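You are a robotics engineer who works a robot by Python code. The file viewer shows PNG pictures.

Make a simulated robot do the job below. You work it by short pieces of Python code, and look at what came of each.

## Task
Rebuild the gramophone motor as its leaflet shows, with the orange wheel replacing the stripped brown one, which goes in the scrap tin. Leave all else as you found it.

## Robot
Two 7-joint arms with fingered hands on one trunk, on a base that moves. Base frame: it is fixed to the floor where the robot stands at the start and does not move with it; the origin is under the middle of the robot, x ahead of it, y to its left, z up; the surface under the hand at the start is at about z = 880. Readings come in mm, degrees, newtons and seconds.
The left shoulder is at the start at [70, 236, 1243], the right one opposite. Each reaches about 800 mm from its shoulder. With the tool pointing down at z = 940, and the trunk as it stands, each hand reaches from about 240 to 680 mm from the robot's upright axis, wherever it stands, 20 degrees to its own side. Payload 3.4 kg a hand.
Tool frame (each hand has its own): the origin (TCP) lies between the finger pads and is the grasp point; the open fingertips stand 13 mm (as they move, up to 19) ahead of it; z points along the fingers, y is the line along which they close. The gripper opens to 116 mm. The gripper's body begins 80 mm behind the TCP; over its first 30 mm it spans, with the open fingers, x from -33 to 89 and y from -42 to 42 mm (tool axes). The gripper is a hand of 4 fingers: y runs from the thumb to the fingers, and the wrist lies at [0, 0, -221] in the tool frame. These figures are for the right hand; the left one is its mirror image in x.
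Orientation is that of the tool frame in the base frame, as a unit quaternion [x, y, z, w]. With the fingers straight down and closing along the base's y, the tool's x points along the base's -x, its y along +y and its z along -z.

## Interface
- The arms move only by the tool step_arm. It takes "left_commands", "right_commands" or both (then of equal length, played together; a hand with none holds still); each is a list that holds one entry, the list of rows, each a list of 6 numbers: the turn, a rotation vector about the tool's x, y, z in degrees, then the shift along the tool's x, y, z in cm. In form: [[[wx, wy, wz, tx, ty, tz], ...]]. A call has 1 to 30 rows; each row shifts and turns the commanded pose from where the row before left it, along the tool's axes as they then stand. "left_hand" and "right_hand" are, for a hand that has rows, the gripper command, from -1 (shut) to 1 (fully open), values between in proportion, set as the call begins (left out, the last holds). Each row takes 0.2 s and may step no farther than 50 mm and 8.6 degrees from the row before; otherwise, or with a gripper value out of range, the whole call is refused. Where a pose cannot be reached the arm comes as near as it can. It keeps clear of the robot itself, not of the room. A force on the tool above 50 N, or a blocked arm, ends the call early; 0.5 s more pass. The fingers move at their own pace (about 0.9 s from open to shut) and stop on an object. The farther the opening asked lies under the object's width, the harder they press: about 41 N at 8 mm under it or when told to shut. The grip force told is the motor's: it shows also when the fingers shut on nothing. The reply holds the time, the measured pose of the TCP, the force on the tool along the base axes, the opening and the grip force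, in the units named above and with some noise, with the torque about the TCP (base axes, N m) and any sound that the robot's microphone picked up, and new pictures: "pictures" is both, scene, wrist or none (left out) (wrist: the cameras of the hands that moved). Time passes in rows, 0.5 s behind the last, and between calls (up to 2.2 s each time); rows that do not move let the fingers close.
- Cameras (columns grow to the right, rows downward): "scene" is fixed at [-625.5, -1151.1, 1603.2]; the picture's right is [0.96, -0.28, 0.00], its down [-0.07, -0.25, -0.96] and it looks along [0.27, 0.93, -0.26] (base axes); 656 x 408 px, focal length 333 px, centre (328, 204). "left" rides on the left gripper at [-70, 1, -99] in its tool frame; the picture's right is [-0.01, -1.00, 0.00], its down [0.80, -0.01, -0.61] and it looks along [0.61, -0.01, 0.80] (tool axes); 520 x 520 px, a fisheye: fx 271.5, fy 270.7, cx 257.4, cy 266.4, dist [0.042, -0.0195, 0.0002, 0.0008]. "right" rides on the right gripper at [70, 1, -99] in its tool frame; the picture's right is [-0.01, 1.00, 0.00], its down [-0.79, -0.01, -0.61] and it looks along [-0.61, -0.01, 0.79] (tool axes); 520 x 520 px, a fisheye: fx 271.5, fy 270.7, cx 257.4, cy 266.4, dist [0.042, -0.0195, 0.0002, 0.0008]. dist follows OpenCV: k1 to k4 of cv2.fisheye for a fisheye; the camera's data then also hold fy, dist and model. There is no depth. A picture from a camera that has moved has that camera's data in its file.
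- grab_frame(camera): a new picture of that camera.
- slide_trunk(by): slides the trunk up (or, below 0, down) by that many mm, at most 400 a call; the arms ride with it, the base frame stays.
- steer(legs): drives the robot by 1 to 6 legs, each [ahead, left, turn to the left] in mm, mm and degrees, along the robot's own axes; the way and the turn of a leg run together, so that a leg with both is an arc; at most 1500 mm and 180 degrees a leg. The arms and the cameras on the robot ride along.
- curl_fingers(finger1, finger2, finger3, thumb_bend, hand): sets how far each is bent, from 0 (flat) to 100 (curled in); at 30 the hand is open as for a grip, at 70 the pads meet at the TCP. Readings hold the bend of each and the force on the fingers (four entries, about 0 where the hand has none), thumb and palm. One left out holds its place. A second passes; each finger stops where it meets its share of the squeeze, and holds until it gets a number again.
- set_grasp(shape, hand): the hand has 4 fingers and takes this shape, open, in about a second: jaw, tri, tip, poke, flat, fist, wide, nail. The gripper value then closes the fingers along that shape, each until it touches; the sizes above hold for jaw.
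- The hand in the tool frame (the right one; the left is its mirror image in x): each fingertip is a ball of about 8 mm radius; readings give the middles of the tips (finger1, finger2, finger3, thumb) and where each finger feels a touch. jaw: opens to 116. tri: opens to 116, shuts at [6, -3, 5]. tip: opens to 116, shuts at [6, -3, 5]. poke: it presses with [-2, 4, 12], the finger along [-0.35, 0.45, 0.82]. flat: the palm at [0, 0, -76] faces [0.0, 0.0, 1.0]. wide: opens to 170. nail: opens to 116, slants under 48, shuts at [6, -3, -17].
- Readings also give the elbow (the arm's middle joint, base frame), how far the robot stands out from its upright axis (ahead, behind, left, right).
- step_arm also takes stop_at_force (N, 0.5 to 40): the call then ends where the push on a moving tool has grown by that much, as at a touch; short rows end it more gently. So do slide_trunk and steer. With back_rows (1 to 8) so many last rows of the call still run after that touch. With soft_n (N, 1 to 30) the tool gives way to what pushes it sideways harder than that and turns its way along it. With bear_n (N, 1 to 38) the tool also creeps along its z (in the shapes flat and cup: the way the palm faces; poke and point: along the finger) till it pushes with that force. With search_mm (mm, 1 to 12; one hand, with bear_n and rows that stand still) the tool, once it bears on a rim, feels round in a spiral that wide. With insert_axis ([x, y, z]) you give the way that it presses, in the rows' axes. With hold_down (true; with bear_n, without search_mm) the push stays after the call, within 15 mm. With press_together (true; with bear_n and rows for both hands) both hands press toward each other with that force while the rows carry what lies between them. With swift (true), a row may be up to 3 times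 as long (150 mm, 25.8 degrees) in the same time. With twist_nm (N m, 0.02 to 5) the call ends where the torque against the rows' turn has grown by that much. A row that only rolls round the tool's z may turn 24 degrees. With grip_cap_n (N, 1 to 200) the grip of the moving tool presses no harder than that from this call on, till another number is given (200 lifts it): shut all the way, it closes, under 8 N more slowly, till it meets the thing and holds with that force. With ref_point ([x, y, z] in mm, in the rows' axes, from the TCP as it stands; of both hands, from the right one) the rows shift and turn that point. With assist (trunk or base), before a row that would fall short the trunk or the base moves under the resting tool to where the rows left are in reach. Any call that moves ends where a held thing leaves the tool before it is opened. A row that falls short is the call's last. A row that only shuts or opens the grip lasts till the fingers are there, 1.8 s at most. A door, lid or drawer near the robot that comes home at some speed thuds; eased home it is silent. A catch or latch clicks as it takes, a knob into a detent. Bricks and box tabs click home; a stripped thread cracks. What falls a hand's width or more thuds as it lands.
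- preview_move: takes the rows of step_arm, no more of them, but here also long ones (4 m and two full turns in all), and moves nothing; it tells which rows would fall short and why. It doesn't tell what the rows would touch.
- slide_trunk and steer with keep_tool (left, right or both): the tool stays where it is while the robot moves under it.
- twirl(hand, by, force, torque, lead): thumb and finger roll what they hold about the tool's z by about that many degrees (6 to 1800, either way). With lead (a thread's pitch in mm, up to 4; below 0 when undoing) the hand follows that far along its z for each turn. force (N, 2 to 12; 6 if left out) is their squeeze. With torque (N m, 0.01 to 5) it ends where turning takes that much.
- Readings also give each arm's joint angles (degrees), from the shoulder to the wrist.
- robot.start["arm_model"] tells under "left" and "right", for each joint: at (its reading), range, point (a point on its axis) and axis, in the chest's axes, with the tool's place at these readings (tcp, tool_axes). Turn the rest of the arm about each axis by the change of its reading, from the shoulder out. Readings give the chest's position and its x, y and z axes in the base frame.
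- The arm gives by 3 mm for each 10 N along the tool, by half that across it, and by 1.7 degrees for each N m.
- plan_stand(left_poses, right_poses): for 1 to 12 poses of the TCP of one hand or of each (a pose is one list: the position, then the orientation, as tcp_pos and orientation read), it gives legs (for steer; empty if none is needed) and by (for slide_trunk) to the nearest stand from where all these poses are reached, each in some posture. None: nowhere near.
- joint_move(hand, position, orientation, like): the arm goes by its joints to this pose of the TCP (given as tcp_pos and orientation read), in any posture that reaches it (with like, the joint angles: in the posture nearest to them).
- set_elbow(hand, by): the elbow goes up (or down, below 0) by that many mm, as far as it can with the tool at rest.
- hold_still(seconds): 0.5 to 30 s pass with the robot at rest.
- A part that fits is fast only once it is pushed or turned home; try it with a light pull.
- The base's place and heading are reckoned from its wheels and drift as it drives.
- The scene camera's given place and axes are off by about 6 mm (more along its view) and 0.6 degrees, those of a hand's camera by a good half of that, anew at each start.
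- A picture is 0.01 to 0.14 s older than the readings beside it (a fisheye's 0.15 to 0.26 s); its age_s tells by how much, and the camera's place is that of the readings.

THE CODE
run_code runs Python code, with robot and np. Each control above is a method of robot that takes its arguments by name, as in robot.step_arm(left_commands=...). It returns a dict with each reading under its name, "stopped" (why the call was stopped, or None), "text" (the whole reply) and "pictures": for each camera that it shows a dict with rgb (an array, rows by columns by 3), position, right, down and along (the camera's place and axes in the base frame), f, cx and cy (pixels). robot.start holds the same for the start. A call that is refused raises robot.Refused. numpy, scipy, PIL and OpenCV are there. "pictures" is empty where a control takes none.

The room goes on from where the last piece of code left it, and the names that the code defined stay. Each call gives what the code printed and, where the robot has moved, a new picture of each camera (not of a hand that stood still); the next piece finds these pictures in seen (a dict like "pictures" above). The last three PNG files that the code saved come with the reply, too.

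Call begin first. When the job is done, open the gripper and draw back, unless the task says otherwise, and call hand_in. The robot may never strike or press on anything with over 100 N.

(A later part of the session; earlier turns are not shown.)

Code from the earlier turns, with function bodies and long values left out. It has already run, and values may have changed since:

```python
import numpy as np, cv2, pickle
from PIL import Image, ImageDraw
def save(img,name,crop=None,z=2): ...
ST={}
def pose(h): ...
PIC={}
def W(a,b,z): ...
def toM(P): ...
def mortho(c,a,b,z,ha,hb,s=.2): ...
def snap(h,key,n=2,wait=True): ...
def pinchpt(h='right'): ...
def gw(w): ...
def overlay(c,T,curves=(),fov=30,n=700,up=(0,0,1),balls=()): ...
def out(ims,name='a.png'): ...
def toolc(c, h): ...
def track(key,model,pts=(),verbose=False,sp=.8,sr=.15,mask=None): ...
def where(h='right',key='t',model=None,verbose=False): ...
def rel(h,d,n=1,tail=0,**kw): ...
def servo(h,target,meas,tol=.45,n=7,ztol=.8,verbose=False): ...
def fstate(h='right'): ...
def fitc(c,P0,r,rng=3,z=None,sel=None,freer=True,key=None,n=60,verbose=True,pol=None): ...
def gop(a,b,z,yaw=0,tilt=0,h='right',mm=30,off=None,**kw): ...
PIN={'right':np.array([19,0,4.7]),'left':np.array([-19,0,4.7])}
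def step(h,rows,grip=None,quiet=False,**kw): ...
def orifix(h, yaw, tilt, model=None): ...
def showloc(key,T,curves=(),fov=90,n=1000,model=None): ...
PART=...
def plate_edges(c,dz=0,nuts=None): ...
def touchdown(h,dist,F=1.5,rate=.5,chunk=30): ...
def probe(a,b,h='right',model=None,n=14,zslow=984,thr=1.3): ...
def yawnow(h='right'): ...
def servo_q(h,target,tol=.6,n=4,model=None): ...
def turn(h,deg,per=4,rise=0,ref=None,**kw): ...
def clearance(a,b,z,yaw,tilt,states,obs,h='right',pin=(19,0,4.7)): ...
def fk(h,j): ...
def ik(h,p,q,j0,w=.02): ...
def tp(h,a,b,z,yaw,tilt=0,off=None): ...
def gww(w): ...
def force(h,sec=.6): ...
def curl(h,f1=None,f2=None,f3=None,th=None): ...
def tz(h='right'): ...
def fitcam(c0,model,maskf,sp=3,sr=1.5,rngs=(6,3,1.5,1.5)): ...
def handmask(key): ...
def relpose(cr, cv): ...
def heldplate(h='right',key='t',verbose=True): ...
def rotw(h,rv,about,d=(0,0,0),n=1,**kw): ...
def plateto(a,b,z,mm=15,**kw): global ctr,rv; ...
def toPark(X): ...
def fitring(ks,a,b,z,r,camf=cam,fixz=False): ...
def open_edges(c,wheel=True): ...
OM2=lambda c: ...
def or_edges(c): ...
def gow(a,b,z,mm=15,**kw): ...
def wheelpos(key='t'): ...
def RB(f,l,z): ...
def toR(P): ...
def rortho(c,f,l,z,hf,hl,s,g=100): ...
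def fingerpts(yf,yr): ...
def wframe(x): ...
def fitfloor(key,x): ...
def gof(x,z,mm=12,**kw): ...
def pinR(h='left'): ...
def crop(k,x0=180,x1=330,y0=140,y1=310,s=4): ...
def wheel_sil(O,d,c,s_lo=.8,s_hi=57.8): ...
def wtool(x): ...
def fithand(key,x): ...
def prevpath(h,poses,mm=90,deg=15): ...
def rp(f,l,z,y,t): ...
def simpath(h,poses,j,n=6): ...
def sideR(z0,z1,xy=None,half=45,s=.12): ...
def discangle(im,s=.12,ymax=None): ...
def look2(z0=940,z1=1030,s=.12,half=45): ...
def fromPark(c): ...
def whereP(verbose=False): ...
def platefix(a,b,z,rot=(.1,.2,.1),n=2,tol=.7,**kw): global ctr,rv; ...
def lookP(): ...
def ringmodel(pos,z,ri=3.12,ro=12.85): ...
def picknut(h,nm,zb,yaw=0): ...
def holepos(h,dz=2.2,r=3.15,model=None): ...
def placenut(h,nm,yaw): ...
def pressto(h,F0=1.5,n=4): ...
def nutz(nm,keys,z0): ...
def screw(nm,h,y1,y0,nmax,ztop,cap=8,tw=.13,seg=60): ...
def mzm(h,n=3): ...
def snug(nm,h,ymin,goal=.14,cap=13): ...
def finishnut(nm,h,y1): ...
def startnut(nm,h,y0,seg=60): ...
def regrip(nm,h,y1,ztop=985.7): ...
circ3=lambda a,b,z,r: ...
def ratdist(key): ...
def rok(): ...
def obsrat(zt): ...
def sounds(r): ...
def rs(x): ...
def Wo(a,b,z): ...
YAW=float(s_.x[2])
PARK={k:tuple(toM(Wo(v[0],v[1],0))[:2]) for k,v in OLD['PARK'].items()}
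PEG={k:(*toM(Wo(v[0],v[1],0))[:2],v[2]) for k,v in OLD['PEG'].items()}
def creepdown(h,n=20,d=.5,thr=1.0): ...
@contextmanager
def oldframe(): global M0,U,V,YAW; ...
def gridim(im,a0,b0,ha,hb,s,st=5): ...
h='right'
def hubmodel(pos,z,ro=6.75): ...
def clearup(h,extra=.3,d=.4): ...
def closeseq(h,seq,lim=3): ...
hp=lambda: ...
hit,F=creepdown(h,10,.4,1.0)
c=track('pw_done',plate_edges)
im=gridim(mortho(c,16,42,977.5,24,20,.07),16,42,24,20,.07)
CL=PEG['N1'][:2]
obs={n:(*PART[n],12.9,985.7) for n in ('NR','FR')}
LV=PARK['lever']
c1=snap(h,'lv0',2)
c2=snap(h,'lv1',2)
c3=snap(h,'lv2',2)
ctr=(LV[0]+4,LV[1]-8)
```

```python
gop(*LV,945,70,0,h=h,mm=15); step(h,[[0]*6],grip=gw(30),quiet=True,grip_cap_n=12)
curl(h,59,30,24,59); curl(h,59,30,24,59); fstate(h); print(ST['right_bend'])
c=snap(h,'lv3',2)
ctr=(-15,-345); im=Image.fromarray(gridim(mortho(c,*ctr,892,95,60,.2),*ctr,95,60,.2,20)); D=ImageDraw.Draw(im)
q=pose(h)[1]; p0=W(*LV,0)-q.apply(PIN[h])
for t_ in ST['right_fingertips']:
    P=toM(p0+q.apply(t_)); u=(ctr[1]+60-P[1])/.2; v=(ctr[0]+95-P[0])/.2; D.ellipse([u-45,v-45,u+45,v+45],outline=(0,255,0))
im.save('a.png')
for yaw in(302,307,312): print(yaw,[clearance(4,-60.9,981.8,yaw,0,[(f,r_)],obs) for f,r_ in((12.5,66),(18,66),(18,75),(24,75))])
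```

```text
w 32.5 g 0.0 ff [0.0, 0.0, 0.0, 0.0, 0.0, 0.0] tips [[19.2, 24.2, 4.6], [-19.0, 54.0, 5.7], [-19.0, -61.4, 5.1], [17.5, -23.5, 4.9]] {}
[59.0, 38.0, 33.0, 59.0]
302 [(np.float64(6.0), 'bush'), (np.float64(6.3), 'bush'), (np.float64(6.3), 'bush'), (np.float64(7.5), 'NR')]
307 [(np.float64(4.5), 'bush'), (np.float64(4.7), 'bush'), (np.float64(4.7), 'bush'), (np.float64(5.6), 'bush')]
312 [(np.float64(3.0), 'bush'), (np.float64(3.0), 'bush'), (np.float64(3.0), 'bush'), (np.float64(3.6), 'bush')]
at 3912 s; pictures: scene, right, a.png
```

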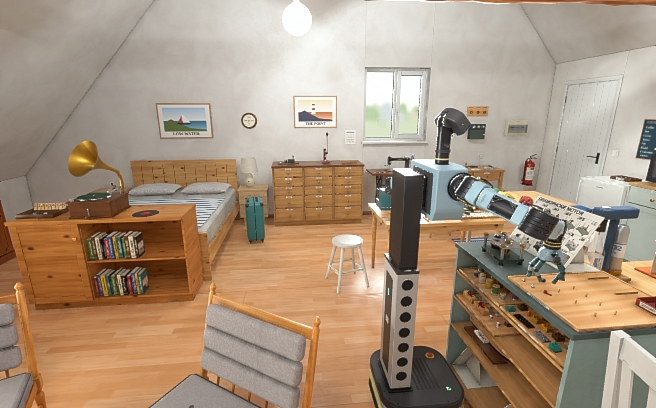

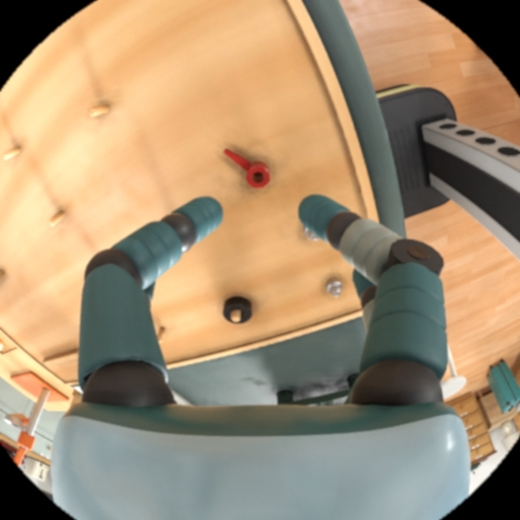

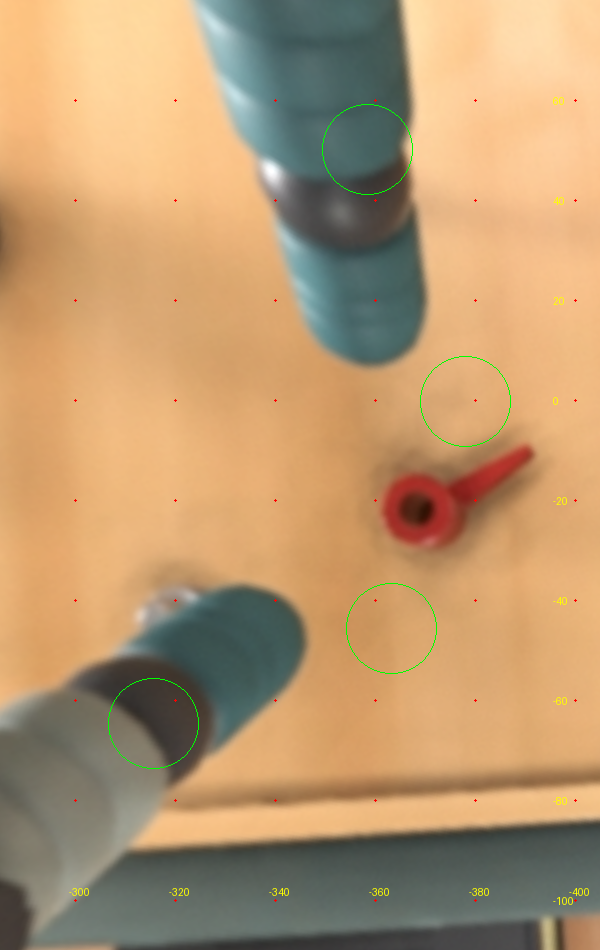

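```python
for i in range(4):
    curl(h,60,34,22,60)
    if abs(ST['right_bend'][1]-34)<1.5 and abs(ST['right_bend'][2]-22)<1.5: break
print(ST['right_bend'],ST['right_fingertips'])
gop(-22.8,-370.8,922,70,0,h=h,mm=10); c=snap(h,'t',2)
Ph,rh=fitc(c,W(-22.5,-370.5,899.8),3.25,rng=4); pos=tuple(toM(Ph)[:2]); M=ringmodel(pos,899.8,3.25,6.75)
print(servo_q(h,(*pos,910),n=2,tol=.6,model=M),force(h,.5))
print(servo_q(h,(*pos,902),n=3,tol=.5,model=M),force(h,.5))
P=probe(*pos,h=h,model=M,n=14,zslow=900,thr=1.2); print('touch',P,ST['right_moment'])
out([showloc('t',W(*pos,899),fov=34,n=700,model=M)])
```

```text
[60.0, 34.0, 23.0, 60.0] [[19.1, 21.6, 3.8], [-18.9, 59.1, 5.2], [-18.2, -73.3, 2.0], [18.1, -23.2, 4.9]]
fitc [ -22.75 -369.41  899.8 ] r 3.25 n 60 med 0.06
[-0.3  -0.44  0.08] [0.55 0.11 0.35]
[-0.08 -0.36  1.4 ] [ 0.16 -0.18  0.14]
    [ -22.63 -369.07  900.6 ] -1.4
    [ -22.71 -368.64  899.06] 0.3
    [ -22.68 -368.67  899.02] -0.7
    [ -22.89 -369.5   898.8 ] 0.4
    [ -22.97 -369.22  898.64] 1.1
  STOP: stopped in row 1 (right hand): the held thing left the tool; the commanded pose is now the measured one
    [ -22.95 -369.1   898.57] 0.3
    [ -22.05 -369.76  898.87] 2.4
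touch [ -22.05 -369.76  898.87] [0.0, 0.03, -0.02]
at 3929 s; pictures: scene, right, a.png
```

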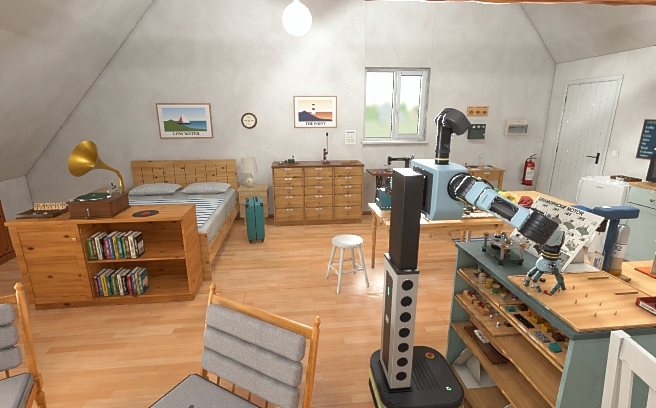

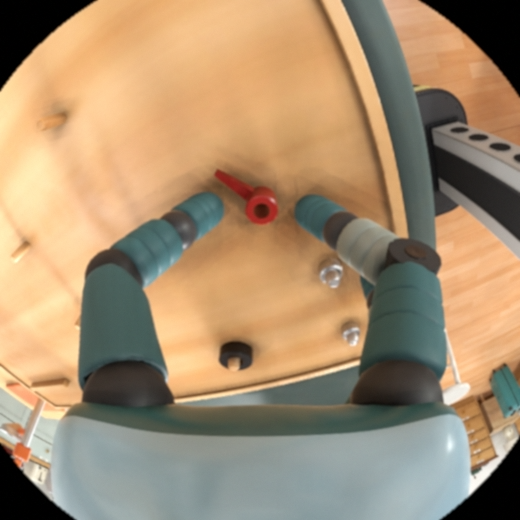

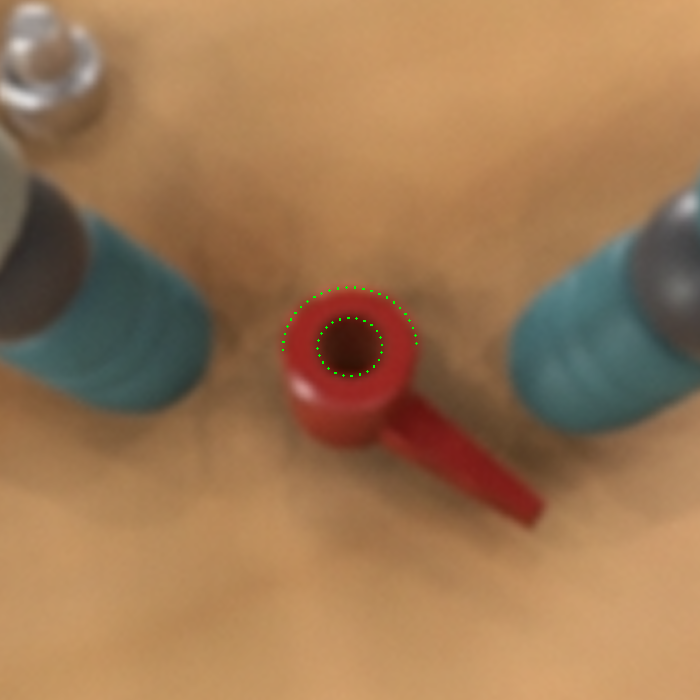

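```python
print(clearup(h,.3)); rel(h,(-.27,-.75,0)); print(force(h,.5),where(h,model=M)[0])
for b in (64,66.5):
    curl(h,b,None,None,b); F=force(h,.5); print(b,F,ST['right_bend']); fstate(h)
    if F[2]>2: break
c=snap(h,'lv_g',2); save(c['rgb'],'a.png',(190,140,330,290),5)
```

```text
STOP: stopped in row 1 (right hand): the held thing left the tool; the commanded pose is now the measured one
[0.07 0.11 0.3 ]
[-0.28  0.02 -0.25] [ -22.67 -370.56  899.57]
64 [0.19 0.19 0.31] [64.0, 34.0, 22.0, 64.0]
  w 18.9 g 0.1 ff [0.0, 0.0, 0.0, 0.0, 0.1, 0.0] tips [[19.8, 17.4, 4.6], [-18.9, 59.1, 5.2], [-19.0, -73.2, 1.1], [19.0, -16.6, 4.9]] {}
66.5 [ 0.05  0.08 -0.15] [66.0, 34.0, 22.0, 66.0]
  w 13.6 g 0.1 ff [0.2, 0.0, 0.1, 0.0, 0.2, 0.0] tips [[19.2, 14.2, 5.4], [-18.9, 59.1, 5.2], [-19.0, -73.2, 1.1], [18.3, -13.9, 5.1]] {}
at 3937 s; pictures: scene, right, a.png
```

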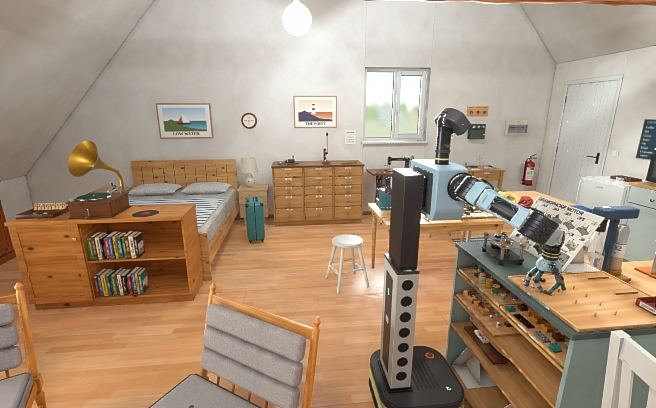

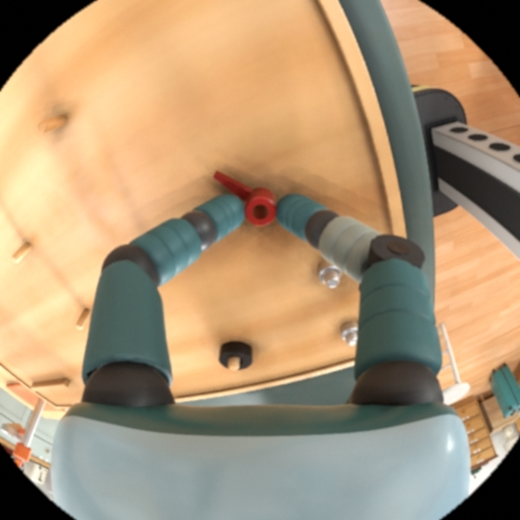

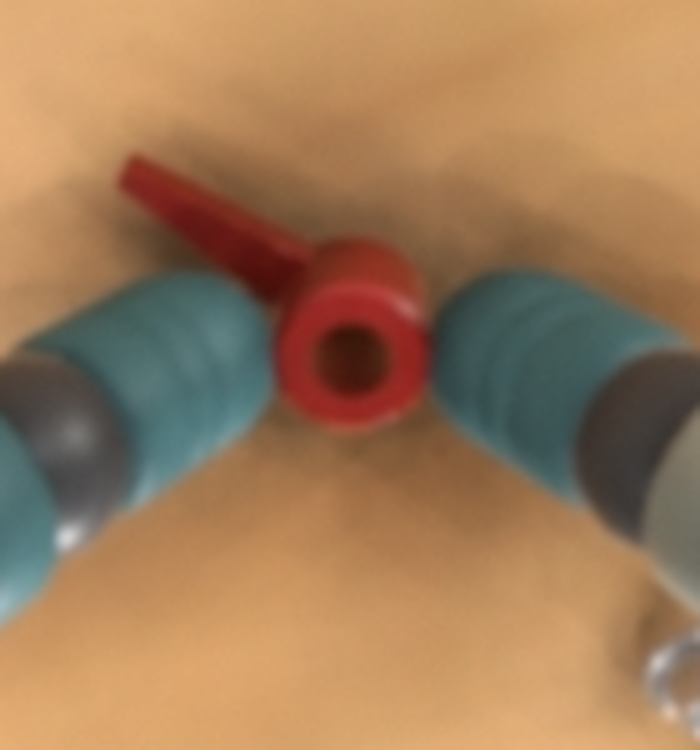

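```python
rel(h,(0,0,-.3)); F=force(h,.5); print(F)
if F[2]>.7: rel(h,(0,0,.3)); print(force(h,.5))
for b in (68,69.2):
    curl(h,b,None,None,b); F=force(h,.5); print(b,F,ST['right_bend']); fstate(h)
    if min(ST['right_finger forces'][0],ST['right_finger forces'][4])>4.3: break
snap(h,'lv_g',2)
rel(h,(0,0,4),2); print(force(h,3),tz(h)); snap(h,'lv_h',2); print(force(h,6),tz(h)); fstate(h); snap(h,'lv_h2',2)
out([cv2.resize(PIC[k]['rgb'][150:250,200:300],None,fx=6,fy=6,interpolation=cv2.INTER_CUBIC) for k in('lv_g','lv_h','lv_h2')])
```

```text
[-0.51 -0.07 -0.38]
68 [-0.03  0.04  0.48] [65.0, 34.0, 22.0, 67.0]
  w 9.6 g 4.8 ff [4.7, 0.0, 0.1, 0.0, 4.6, 0.0] tips [[19.0, 14.5, 6.3], [-18.9, 59.1, 5.2], [-19.0, -73.2, 1.1], [19.2, -10.2, 3.6]] {'right_touch': [[18.6, 8.1, 5.9], None, None, [18.1, -4.5, 5.5]]}
[ 0.05  0.   -0.2 ] [5.4, 5.1]
[-0.07 -0.03 -0.22] [4.0, 5.1]
  w 9.7 g 4.6 ff [4.5, 0.0, 0.1, 0.0, 4.6, 0.0] tips [[19.0, 14.5, 6.3], [-18.9, 59.1, 5.2], [-19.0, -73.2, 1.1], [19.2, -10.2, 3.6]] {'right_touch': [[18.6, 8.0, 4.0], None, None, [17.2, -5.1, 5.1]]}
at 3951 s; pictures: scene, right, a.png
```

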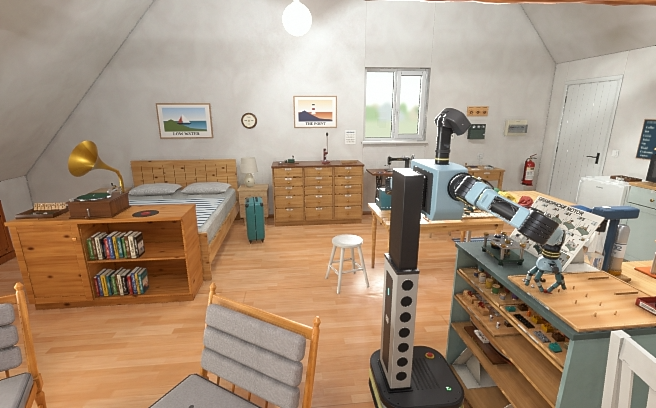

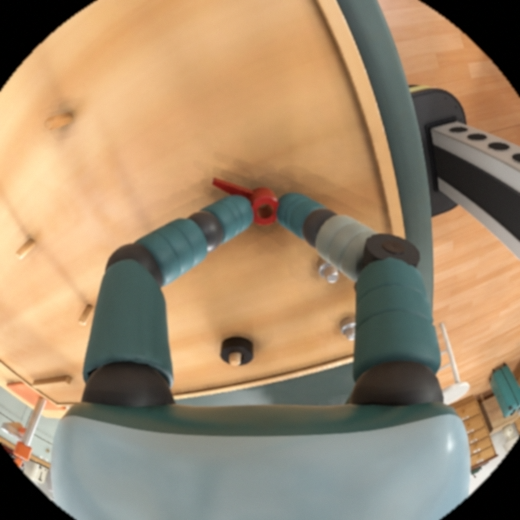

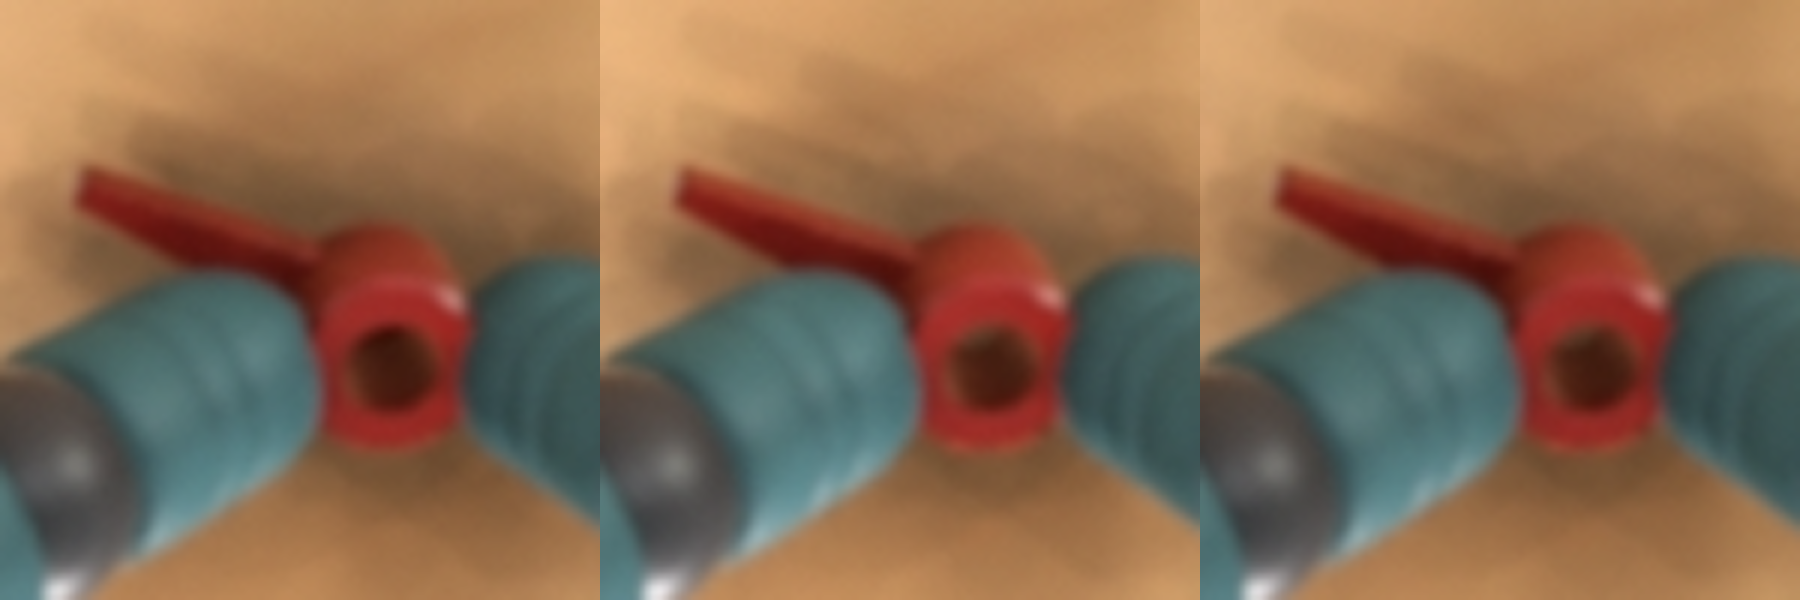

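```python
rel(h,(0,0,-2.4),2); hit,F=creepdown(h,8,.35,.7); print(hit,F,tz(h))
rel(h,(0,0,.4)); curl(h,63,None,None,63); print(force(h,.5),ST['right_bend']); fstate(h)
hit,F=creepdown(h,8,.35,.9); print(hit,F); print(clearup(h,.25))
c=snap(h,'lv_g0',2); p,q=toolc(c,h); Pp=p+q.apply(PIN[h]); Ph,rh=fitc(c,Pp+[0,0,2.3],3.25,rng=6); print('hub in tool',q.inv().apply(Ph-p))
save(c['rgb'],'a.png',(190,140,330,290),5)
```

```text
True [ 0.21 -0.32  1.49] [6.5, 4.6]
[ 0.13 -0.1   0.17] [63.0, 34.0, 22.0, 63.0]
  w 20.5 g 0.1 ff [0.1, 0.0, 0.1, 0.1, 0.0, 0.0] tips [[18.5, 18.4, 5.5], [-18.9, 59.1, 5.2], [-19.0, -73.2, 1.1], [19.8, -18.0, 5.5]] {}
True [-0.46  0.05  1.44]
[-0.23  0.35 -0.11]
fitc [ -23.28 -370.5   899.88] r 3.23 n 60 med 0.06
hub in tool [18.4   0.14  2.4 ]
at 3966 s; pictures: scene, right, a.png
```

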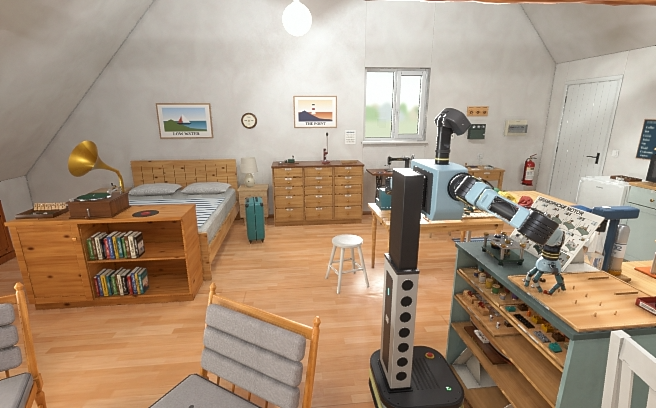

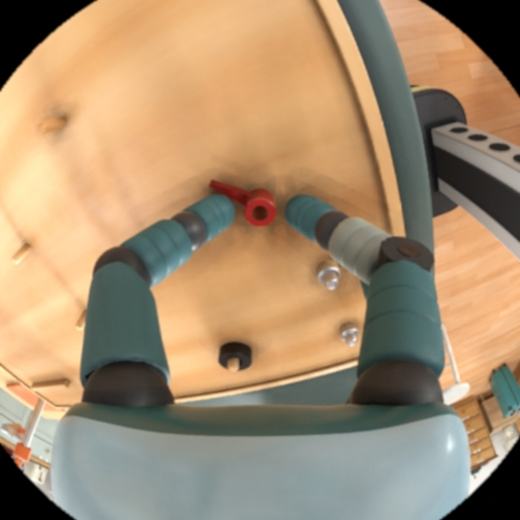

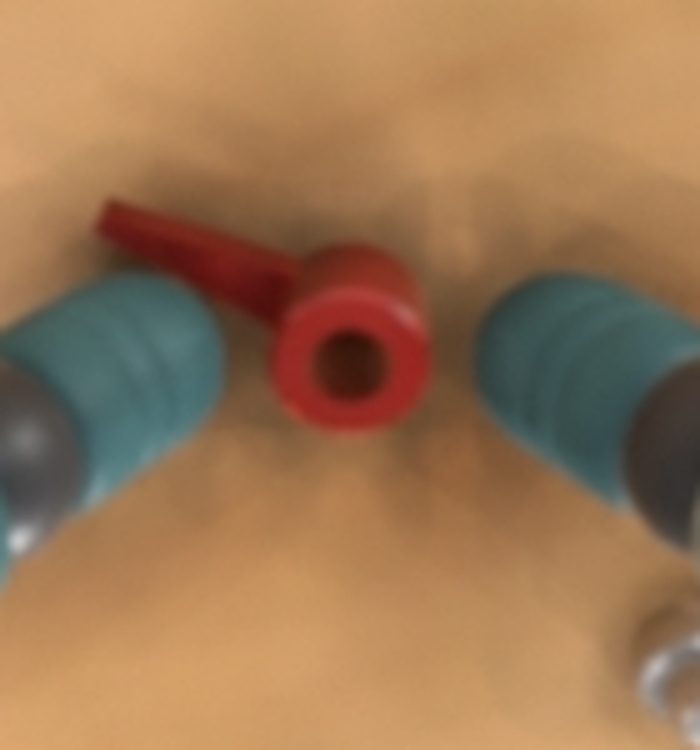

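```python
rel(h,(0,0,1.5)); turn(h,8,2,world=True); print(force(h,.5))
hit,F=creepdown(h,9,.35,.9); print(hit,F,ST['right_moment']); print(clearup(h,.25))
c=snap(h,'lv_g0',2); p,q=toolc(c,h); Pp=p+q.apply(PIN[h]); Ph,rh=fitc(c,Pp+[0,0,2.3],3.25,rng=6); o=q.inv().apply(Ph-p); print('hub in tool',o)
e=toM(Ph)-toM(p+q.apply([18.8,.2,o[2]])); 
if np.hypot(e[0],e[1])>.5: rel(h,(e[0]*.8,e[1]*.8,0)); print('moved',e,force(h,.5))
for f,t_ in ((66.2,66.2),(69,67)):
    curl(h,f,None,None,t_); F=force(h,.5); print(f,F,ST['right_bend']); fstate(h)
snap(h,'lv_g',2)
rel(h,(0,0,4),2); print(force(h,4),tz(h)); snap(h,'lv_h',2)
out([cv2.resize(PIC[k]['rgb'][150:250,200:300],None,fx=6,fy=6,interpolation=cv2.INTER_CUBIC) for k in('lv_g0','lv_g','lv_h')])
```

```text
[0.16 0.01 0.15]
True [0.44 0.44 1.3 ] [-0.03, -0.01, -0.02]
[ 0.01 -0.25 -0.17]
fitc [ -22.41 -371.05  900.63] r 3.25 n 60 med 0.07
hub in tool [19.1  0.9  2.4]
moved [-0.75 -0.15  0.  ] [-0.11 -0.26  0.09]
66.2 [-0.04 -0.06  0.07] [66.0, 34.0, 22.0, 66.0]
  w 13.0 g 0.2 ff [0.4, 0.0, 0.0, 0.0, 0.3, 0.0] tips [[19.4, 14.2, 5.1], [-18.9, 59.1, 5.2], [-19.0, -73.2, 1.1], [19.2, -13.7, 5.8]] {'right_touch': [[20.5, 7.7, 4.8], None, None, [19.0, -7.0, 5.2]]}
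69 [0.46 0.02 1.99] [67.0, 34.0, 22.0, 69.0]
  w 9.5 g 5.7 ff [5.4, 0.0, 0.0, 0.0, 6.0, 0.0] tips [[19.1, 12.7, 5.5], [-18.9, 59.1, 5.2], [-19.0, -73.2, 1.1], [18.6, -12.3, 5.2]] {'right_touch': [[19.6, 7.4, 5.1], None, None, [19.3, -6.0, 6.2]]}
[-0.05 -0.07 -0.19] [4.7, 6.1]
at 3985 s; pictures: scene, right, a.png
```

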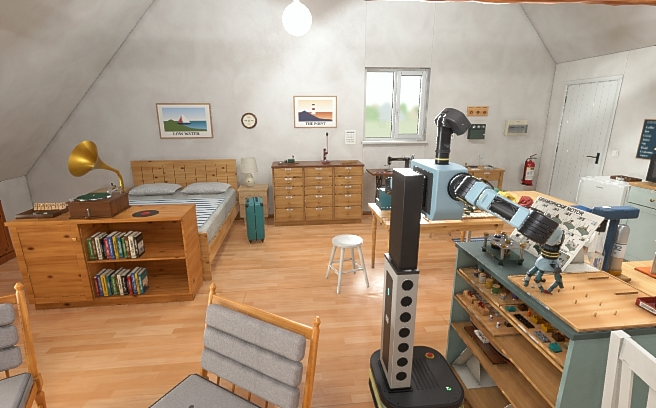

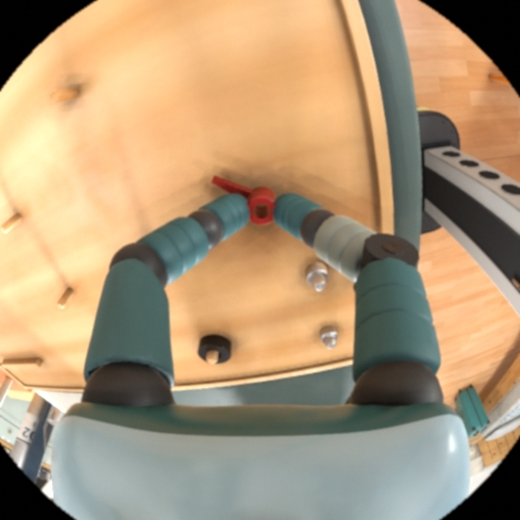

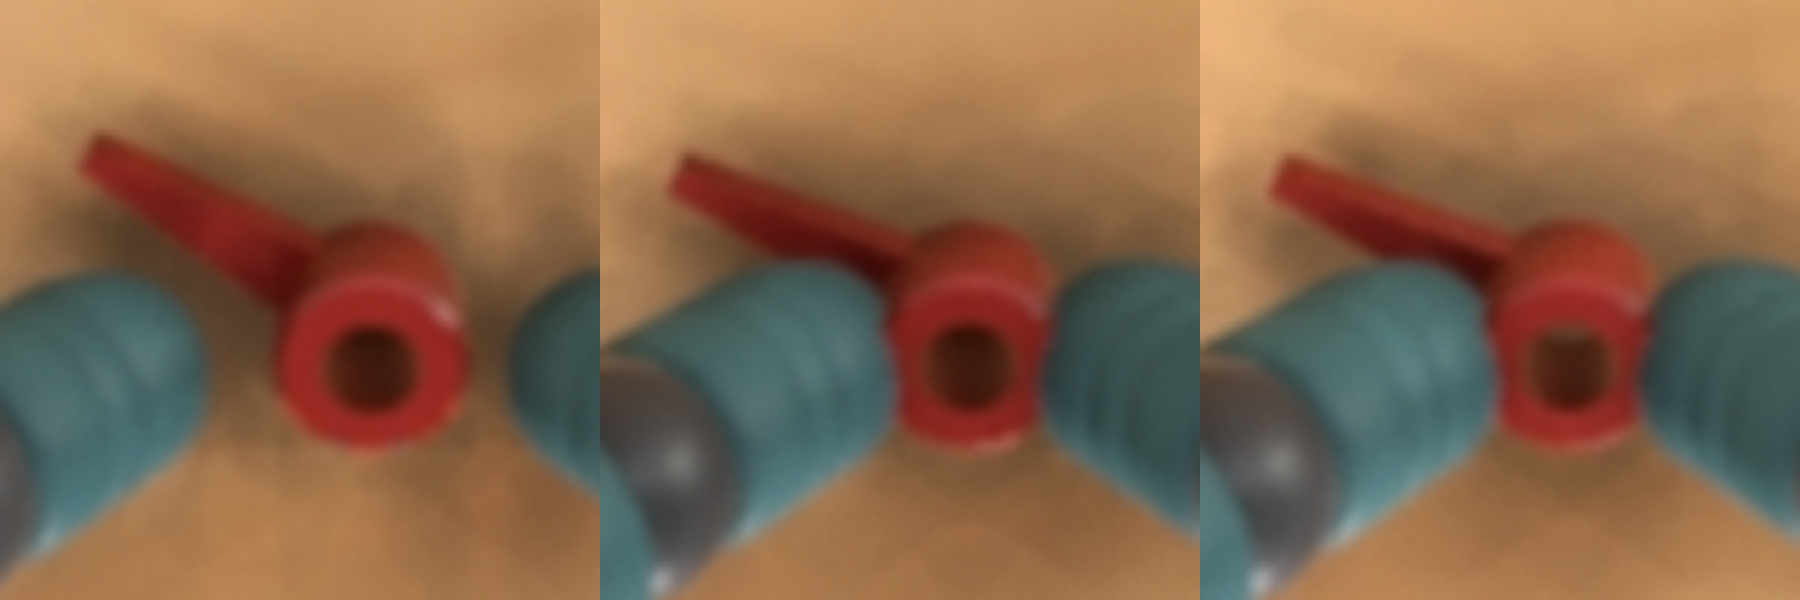

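```python
def hubtool(key='t',dz=2.3,r=3.25):
    c=snap(h,key,2); p,q=toolc(c,h); Pp=p+q.apply(PIN[h]); Ph,rh=fitc(c,Pp+[0,0,dz],r,rng=4,verbose=False); return q.inv().apply(Ph-p).round(2),round(rh,2)
o0=hubtool(); print(o0,tz(h)); force(h,8); o1=hubtool(); print(o1,tz(h),ST['right_finger forces'])
assert np.linalg.norm(o1[0]-o0[0])<.25
y0=yawnow(h); P=pinchpt(h); gop(P[0],P[1],935,y0,0,h=h,mm=10); print(hubtool(),tz(h))
gop(40,-330,950,y0,0,h=h,mm=14)
turn(h,301-yawnow(h),7,world=True); o2=hubtool(); print(o2,tz(h),yawnow(h),pinchpt(h))
assert np.linalg.norm(o2[0]-o0[0])<.5
gop(20,-200,1030,301,0,h=h,mm=16); gop(*PART['lever'],1030,301,0,h=h,mm=16); print(hubtool(),tz(h))
```

```text
(array([19.12,  0.74,  2.4 ]), np.float64(3.11)) [4.7, 4.8]
(array([19.12,  0.61,  2.4 ]), np.float64(3.11)) [5.5, 6.0] [5.2, 0.0, 0.0, 0.1, 5.5, 0.0]
(array([18.73,  0.75,  2.4 ]), np.float64(2.8)) [5.0, 5.7]
(array([17.3 , -0.08,  2.39]), np.float64(4.11)) [5.2, 5.9] 300.6018628901492 [  38.83 -330.71  950.45]
Traceback (most recent call last):
  File "code280", line 8, in <module>
    assert np.linalg.norm(o2[0]-o0[0])<.5
           ^^^^^^^^^^^^^^^^^^^^^^^^^^^^^^
AssertionError
at 4006 s; pictures: scene, right
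```

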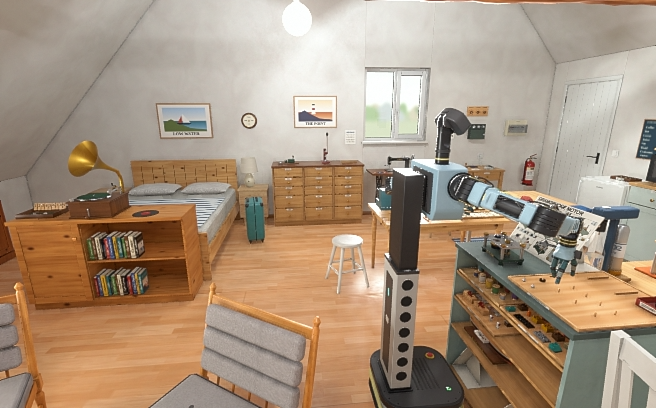

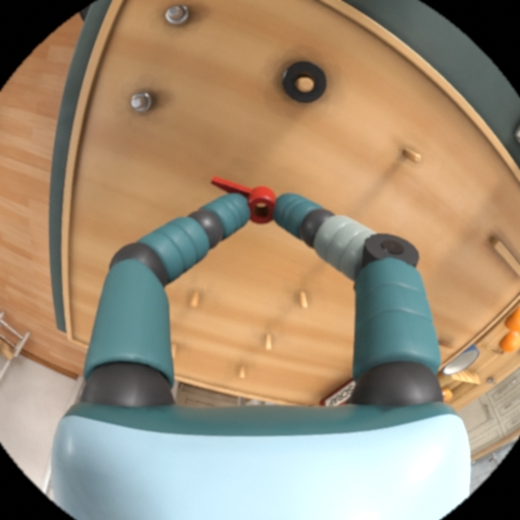

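```python
snap(h,'lv_h3',3); print(tz(h),ST['right_finger forces'])
out([cv2.resize(PIC[k]['rgb'][150:250,200:300],None,fx=6,fy=6,interpolation=cv2.INTER_CUBIC) for k in('lv_h','lv_h3')])
```

```text
[4.7, 5.9] [5.0, 0.0, 0.0, 0.0, 5.4, 0.0]
at 4006 s; pictures: scene, a.png
```

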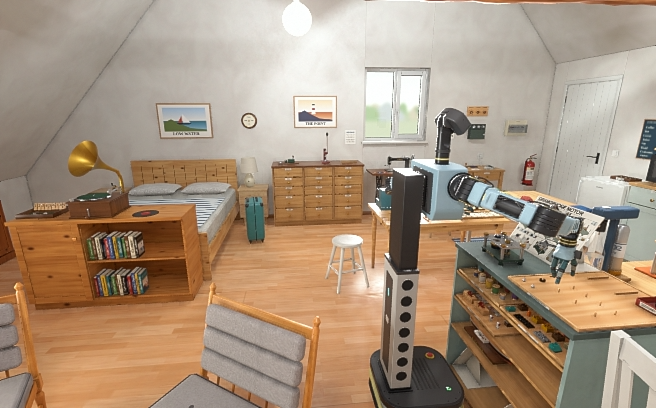

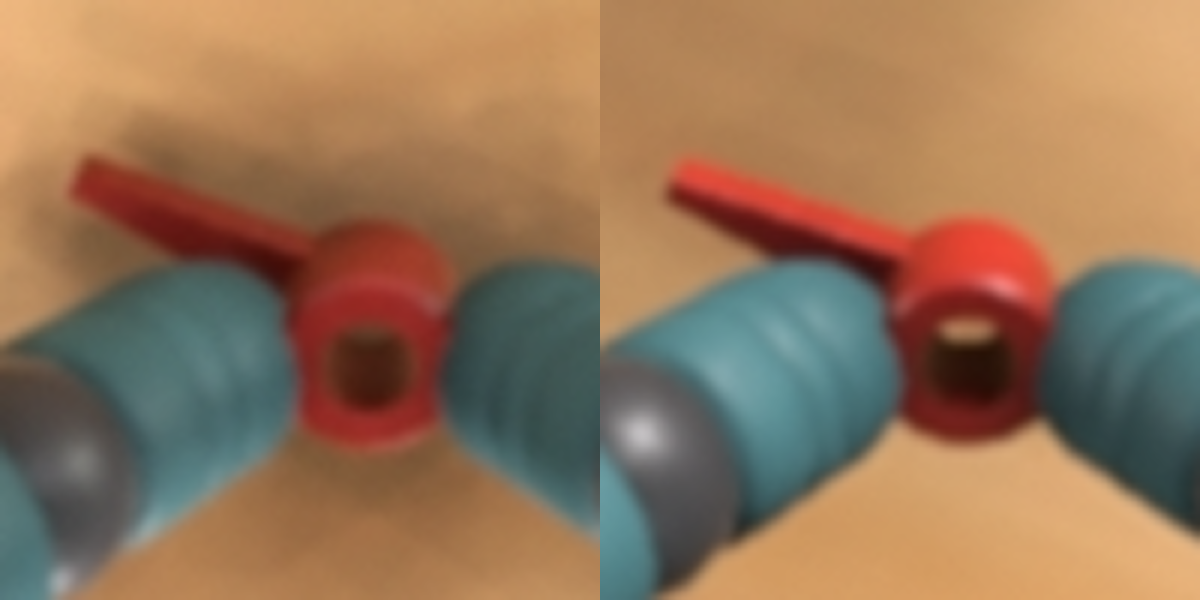

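```python
gop(30,-230,1030,301,0,h=h,mm=16); gop(*PART['lever'],1032,301,0,h=h,mm=16); print(tz(h),ST['right_finger forces'])
P,q=where(h,key='t',verbose=True); c=PIC['t']['loc']
im0=overlay(c,W(*PART['lever'],982),[circ3(*PART['lever'],983,2.6),circ3(*PART['lever'],973,2.6)],fov=16,n=600)
HO=np.array([19.1,.75,2.4])
def lvpos():
    where(h); p,q=toolc(PIC['t']['loc'],h); o=toM(p+q.apply(HO+[0,0,9])); o[2]=toM(p+q.apply(PIN[h]))[2]; return o
gop(*PART['lever'],1003,301,0,h=h,mm=8); print(force(h,.5)); orifix(h,301,0)
servo(h,(*PART['lever'],997),lvpos,tol=.35,n=6,ztol=1.0); print(tz(h),lvpos(),force(h,.5))
c=PIC['t']['loc']; P=lvpos(); c=PIC['t']['loc']
out([im0,overlay(c,W(*PART['lever'],992),[circ3(*PART['lever'],P[2]+2.3,3.25),circ3(*PART['lever'],P[2]-8.7,6.75),np.array([W(4-s,-60.9,P[2]-5.7) for s in np.arange(7,24.1,1)])],fov=34,n=600)])
```

```text
[5.8, 6.5] [5.1, 0.1, 0.0, 0.0, 5.2, 0.0]
track t [ 0.06 -0.    0.12 -0.05  1.11  0.52] n 146 inl 139 med 0.15
[ 0.11  0.22 -0.1 ]
servo right 6 err [ 0.2  -0.26 -0.09]
[6.0, 6.1] [  3.76 -60.66 997.07] [0.02 0.08 0.  ]
at 4024 s; pictures: scene, right, a.png
```

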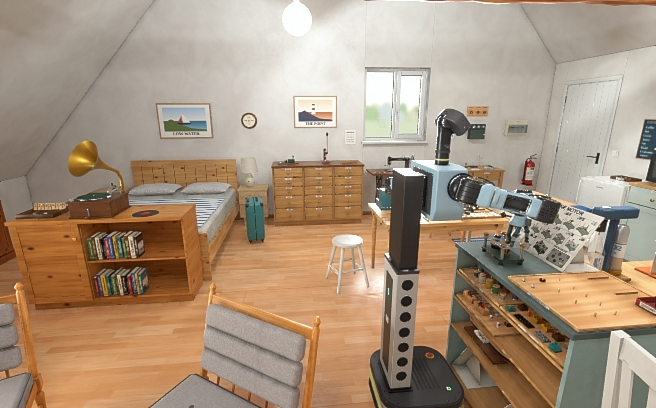

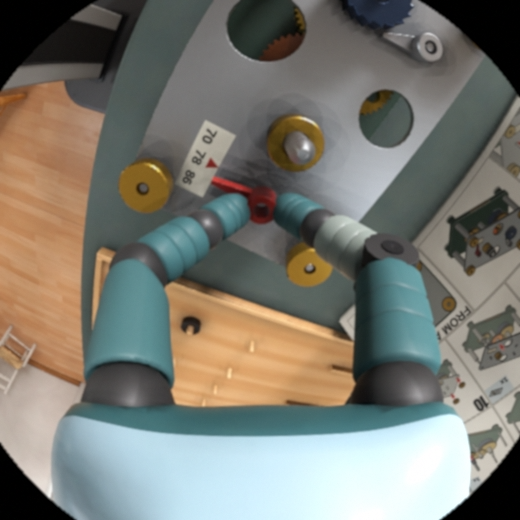

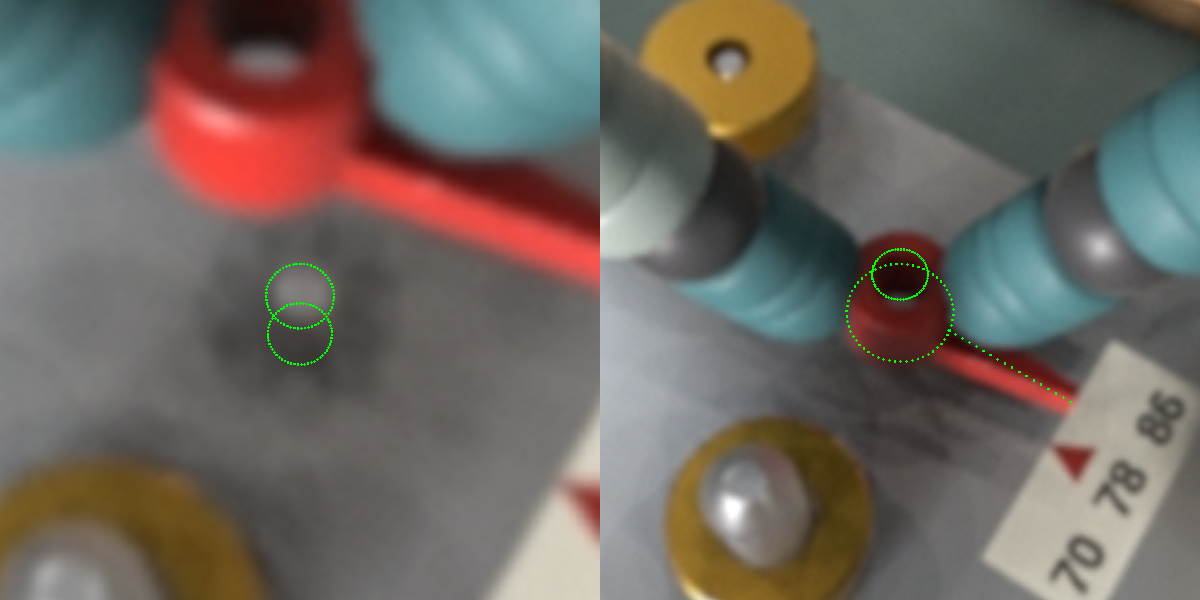

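```python
rel(h,(.35,-.45,0))
hit=touchdown(h,12,F=1.5,rate=.45); print(hit,lvpos(),force(h,.5),tz(h),ST['right_finger forces'])
c=PIC['t']['loc']; out([overlay(c,W(*PART['lever'],982),[circ3(*PART['lever'],984,2.6)],fov=34,n=700)])
```

```text
False [  4.55 -62.47 986.83] [-0.46  0.65  0.21] [5.0, 6.0] [5.0, 0.1, 0.1, 0.1, 5.4, 0.0]
at 4031 s; pictures: scene, right, a.png
```

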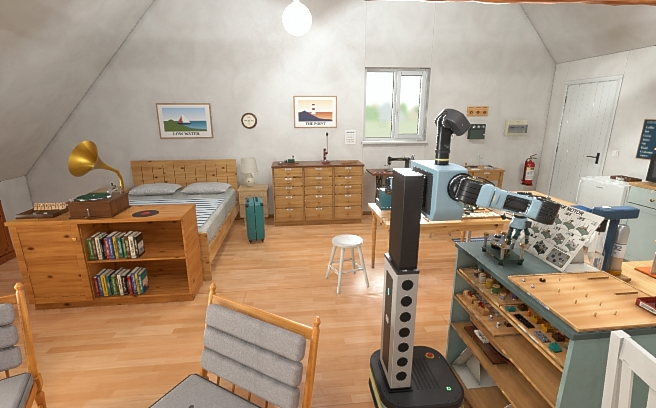

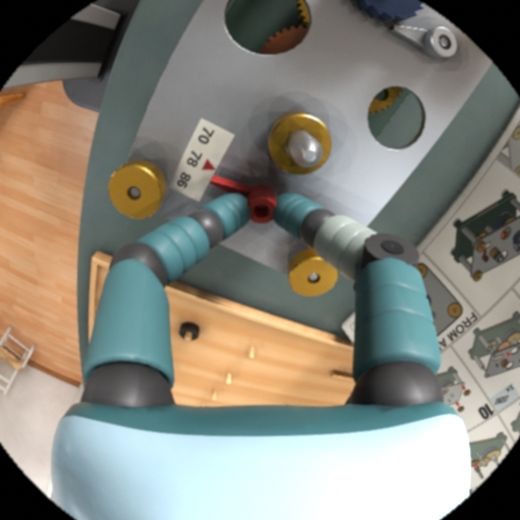

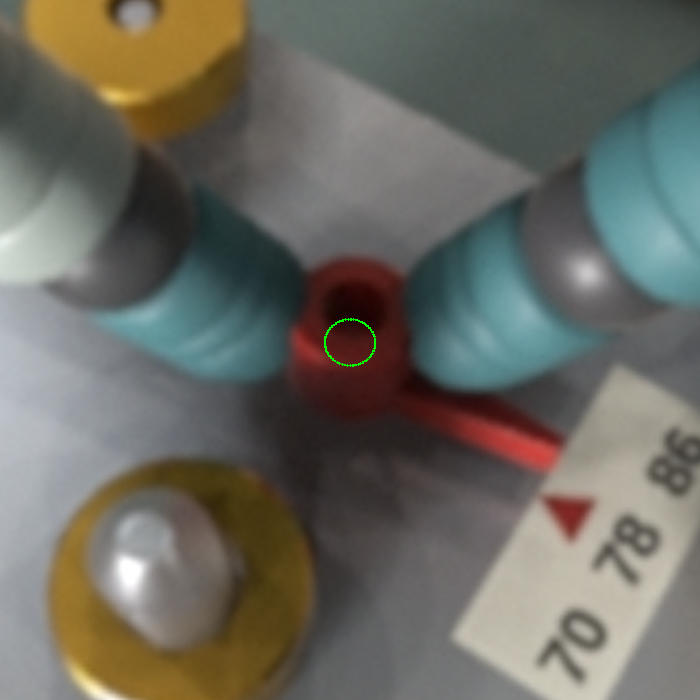

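```python
rel(h,(-.45,1.2,-1.5)); print(lvpos(),force(h,.5))
rel(h,(0,0,-1.2)); print(lvpos(),force(h,.5),tz(h))
snap(h,'t',2); c=track('t',plate_edges); zz=lvpos()[2]-5.9
im=gridim(mortho(c,-8,-61,zz,22,18,.07),-8,-61,22,18,.07)
with oldframe(): im2=gridim(mortho(track('ra8',plate_edges),-8,-61,976,22,18,.07),-8,-61,22,18,.07)
out([im,im2])
```

```text
[  3.86 -60.62 984.67] [ 0.56 -0.54  0.38]
[  3.87 -60.61 984.19] [ 0.81 -0.44  0.09] [5.7, 6.2]
at 4035 s; pictures: scene, a.png
```

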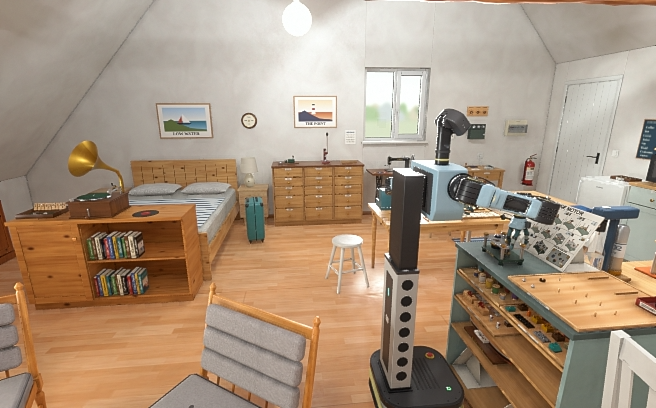

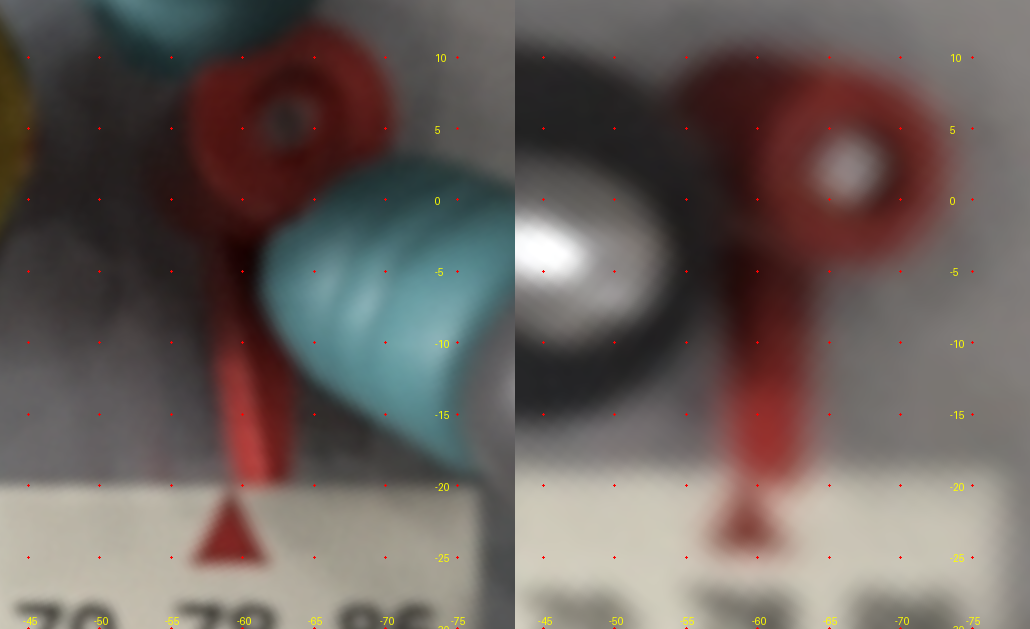

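```python
turn(h,-2.5,1.25,world=True); rel(h,(.2,-.1,0))
hit,F=creepdown(h,9,.45,.9); print(hit,F,lvpos(),tz(h))
rel(h,(0,0,.3)); curl(h,62,None,None,62); print(force(h,.5)); fstate(h)
rel(h,(0,0,14),4,tail=1); print(force(h,.5)); rel(h,(0,0,26),3,tail=1)
snap(h,'lv_done',3); c=track('lv_done',plate_edges)
im=gridim(mortho(c,-8,-61,976,22,18,.07),-8,-61,22,18,.07)
turn(h,270-yawnow(h),8,world=True); rel(h,(-10,-45,0),2); snap(h,'lv_done2',3); c=track('lv_done2',plate_edges)
out([im,gridim(mortho(c,-8,-61,976,22,18,.07),-8,-61,22,18,.07)])
```

```text
True [0.05 0.18 1.31] [  4.13 -61.35 982.54] [4.8, 6.2]
[-0.03  0.11 -0.33]
  w 24.4 g 0.0 ff [0.0, 0.0, 0.0, 0.0, 0.0, 0.0] tips [[18.8, 19.0, 4.8], [-18.9, 59.1, 5.2], [-19.0, -73.2, 1.1], [18.9, -19.3, 6.0]] {}
[-0.47  0.33 -0.09]
at 4049 s; pictures: scene, right, a.png
```

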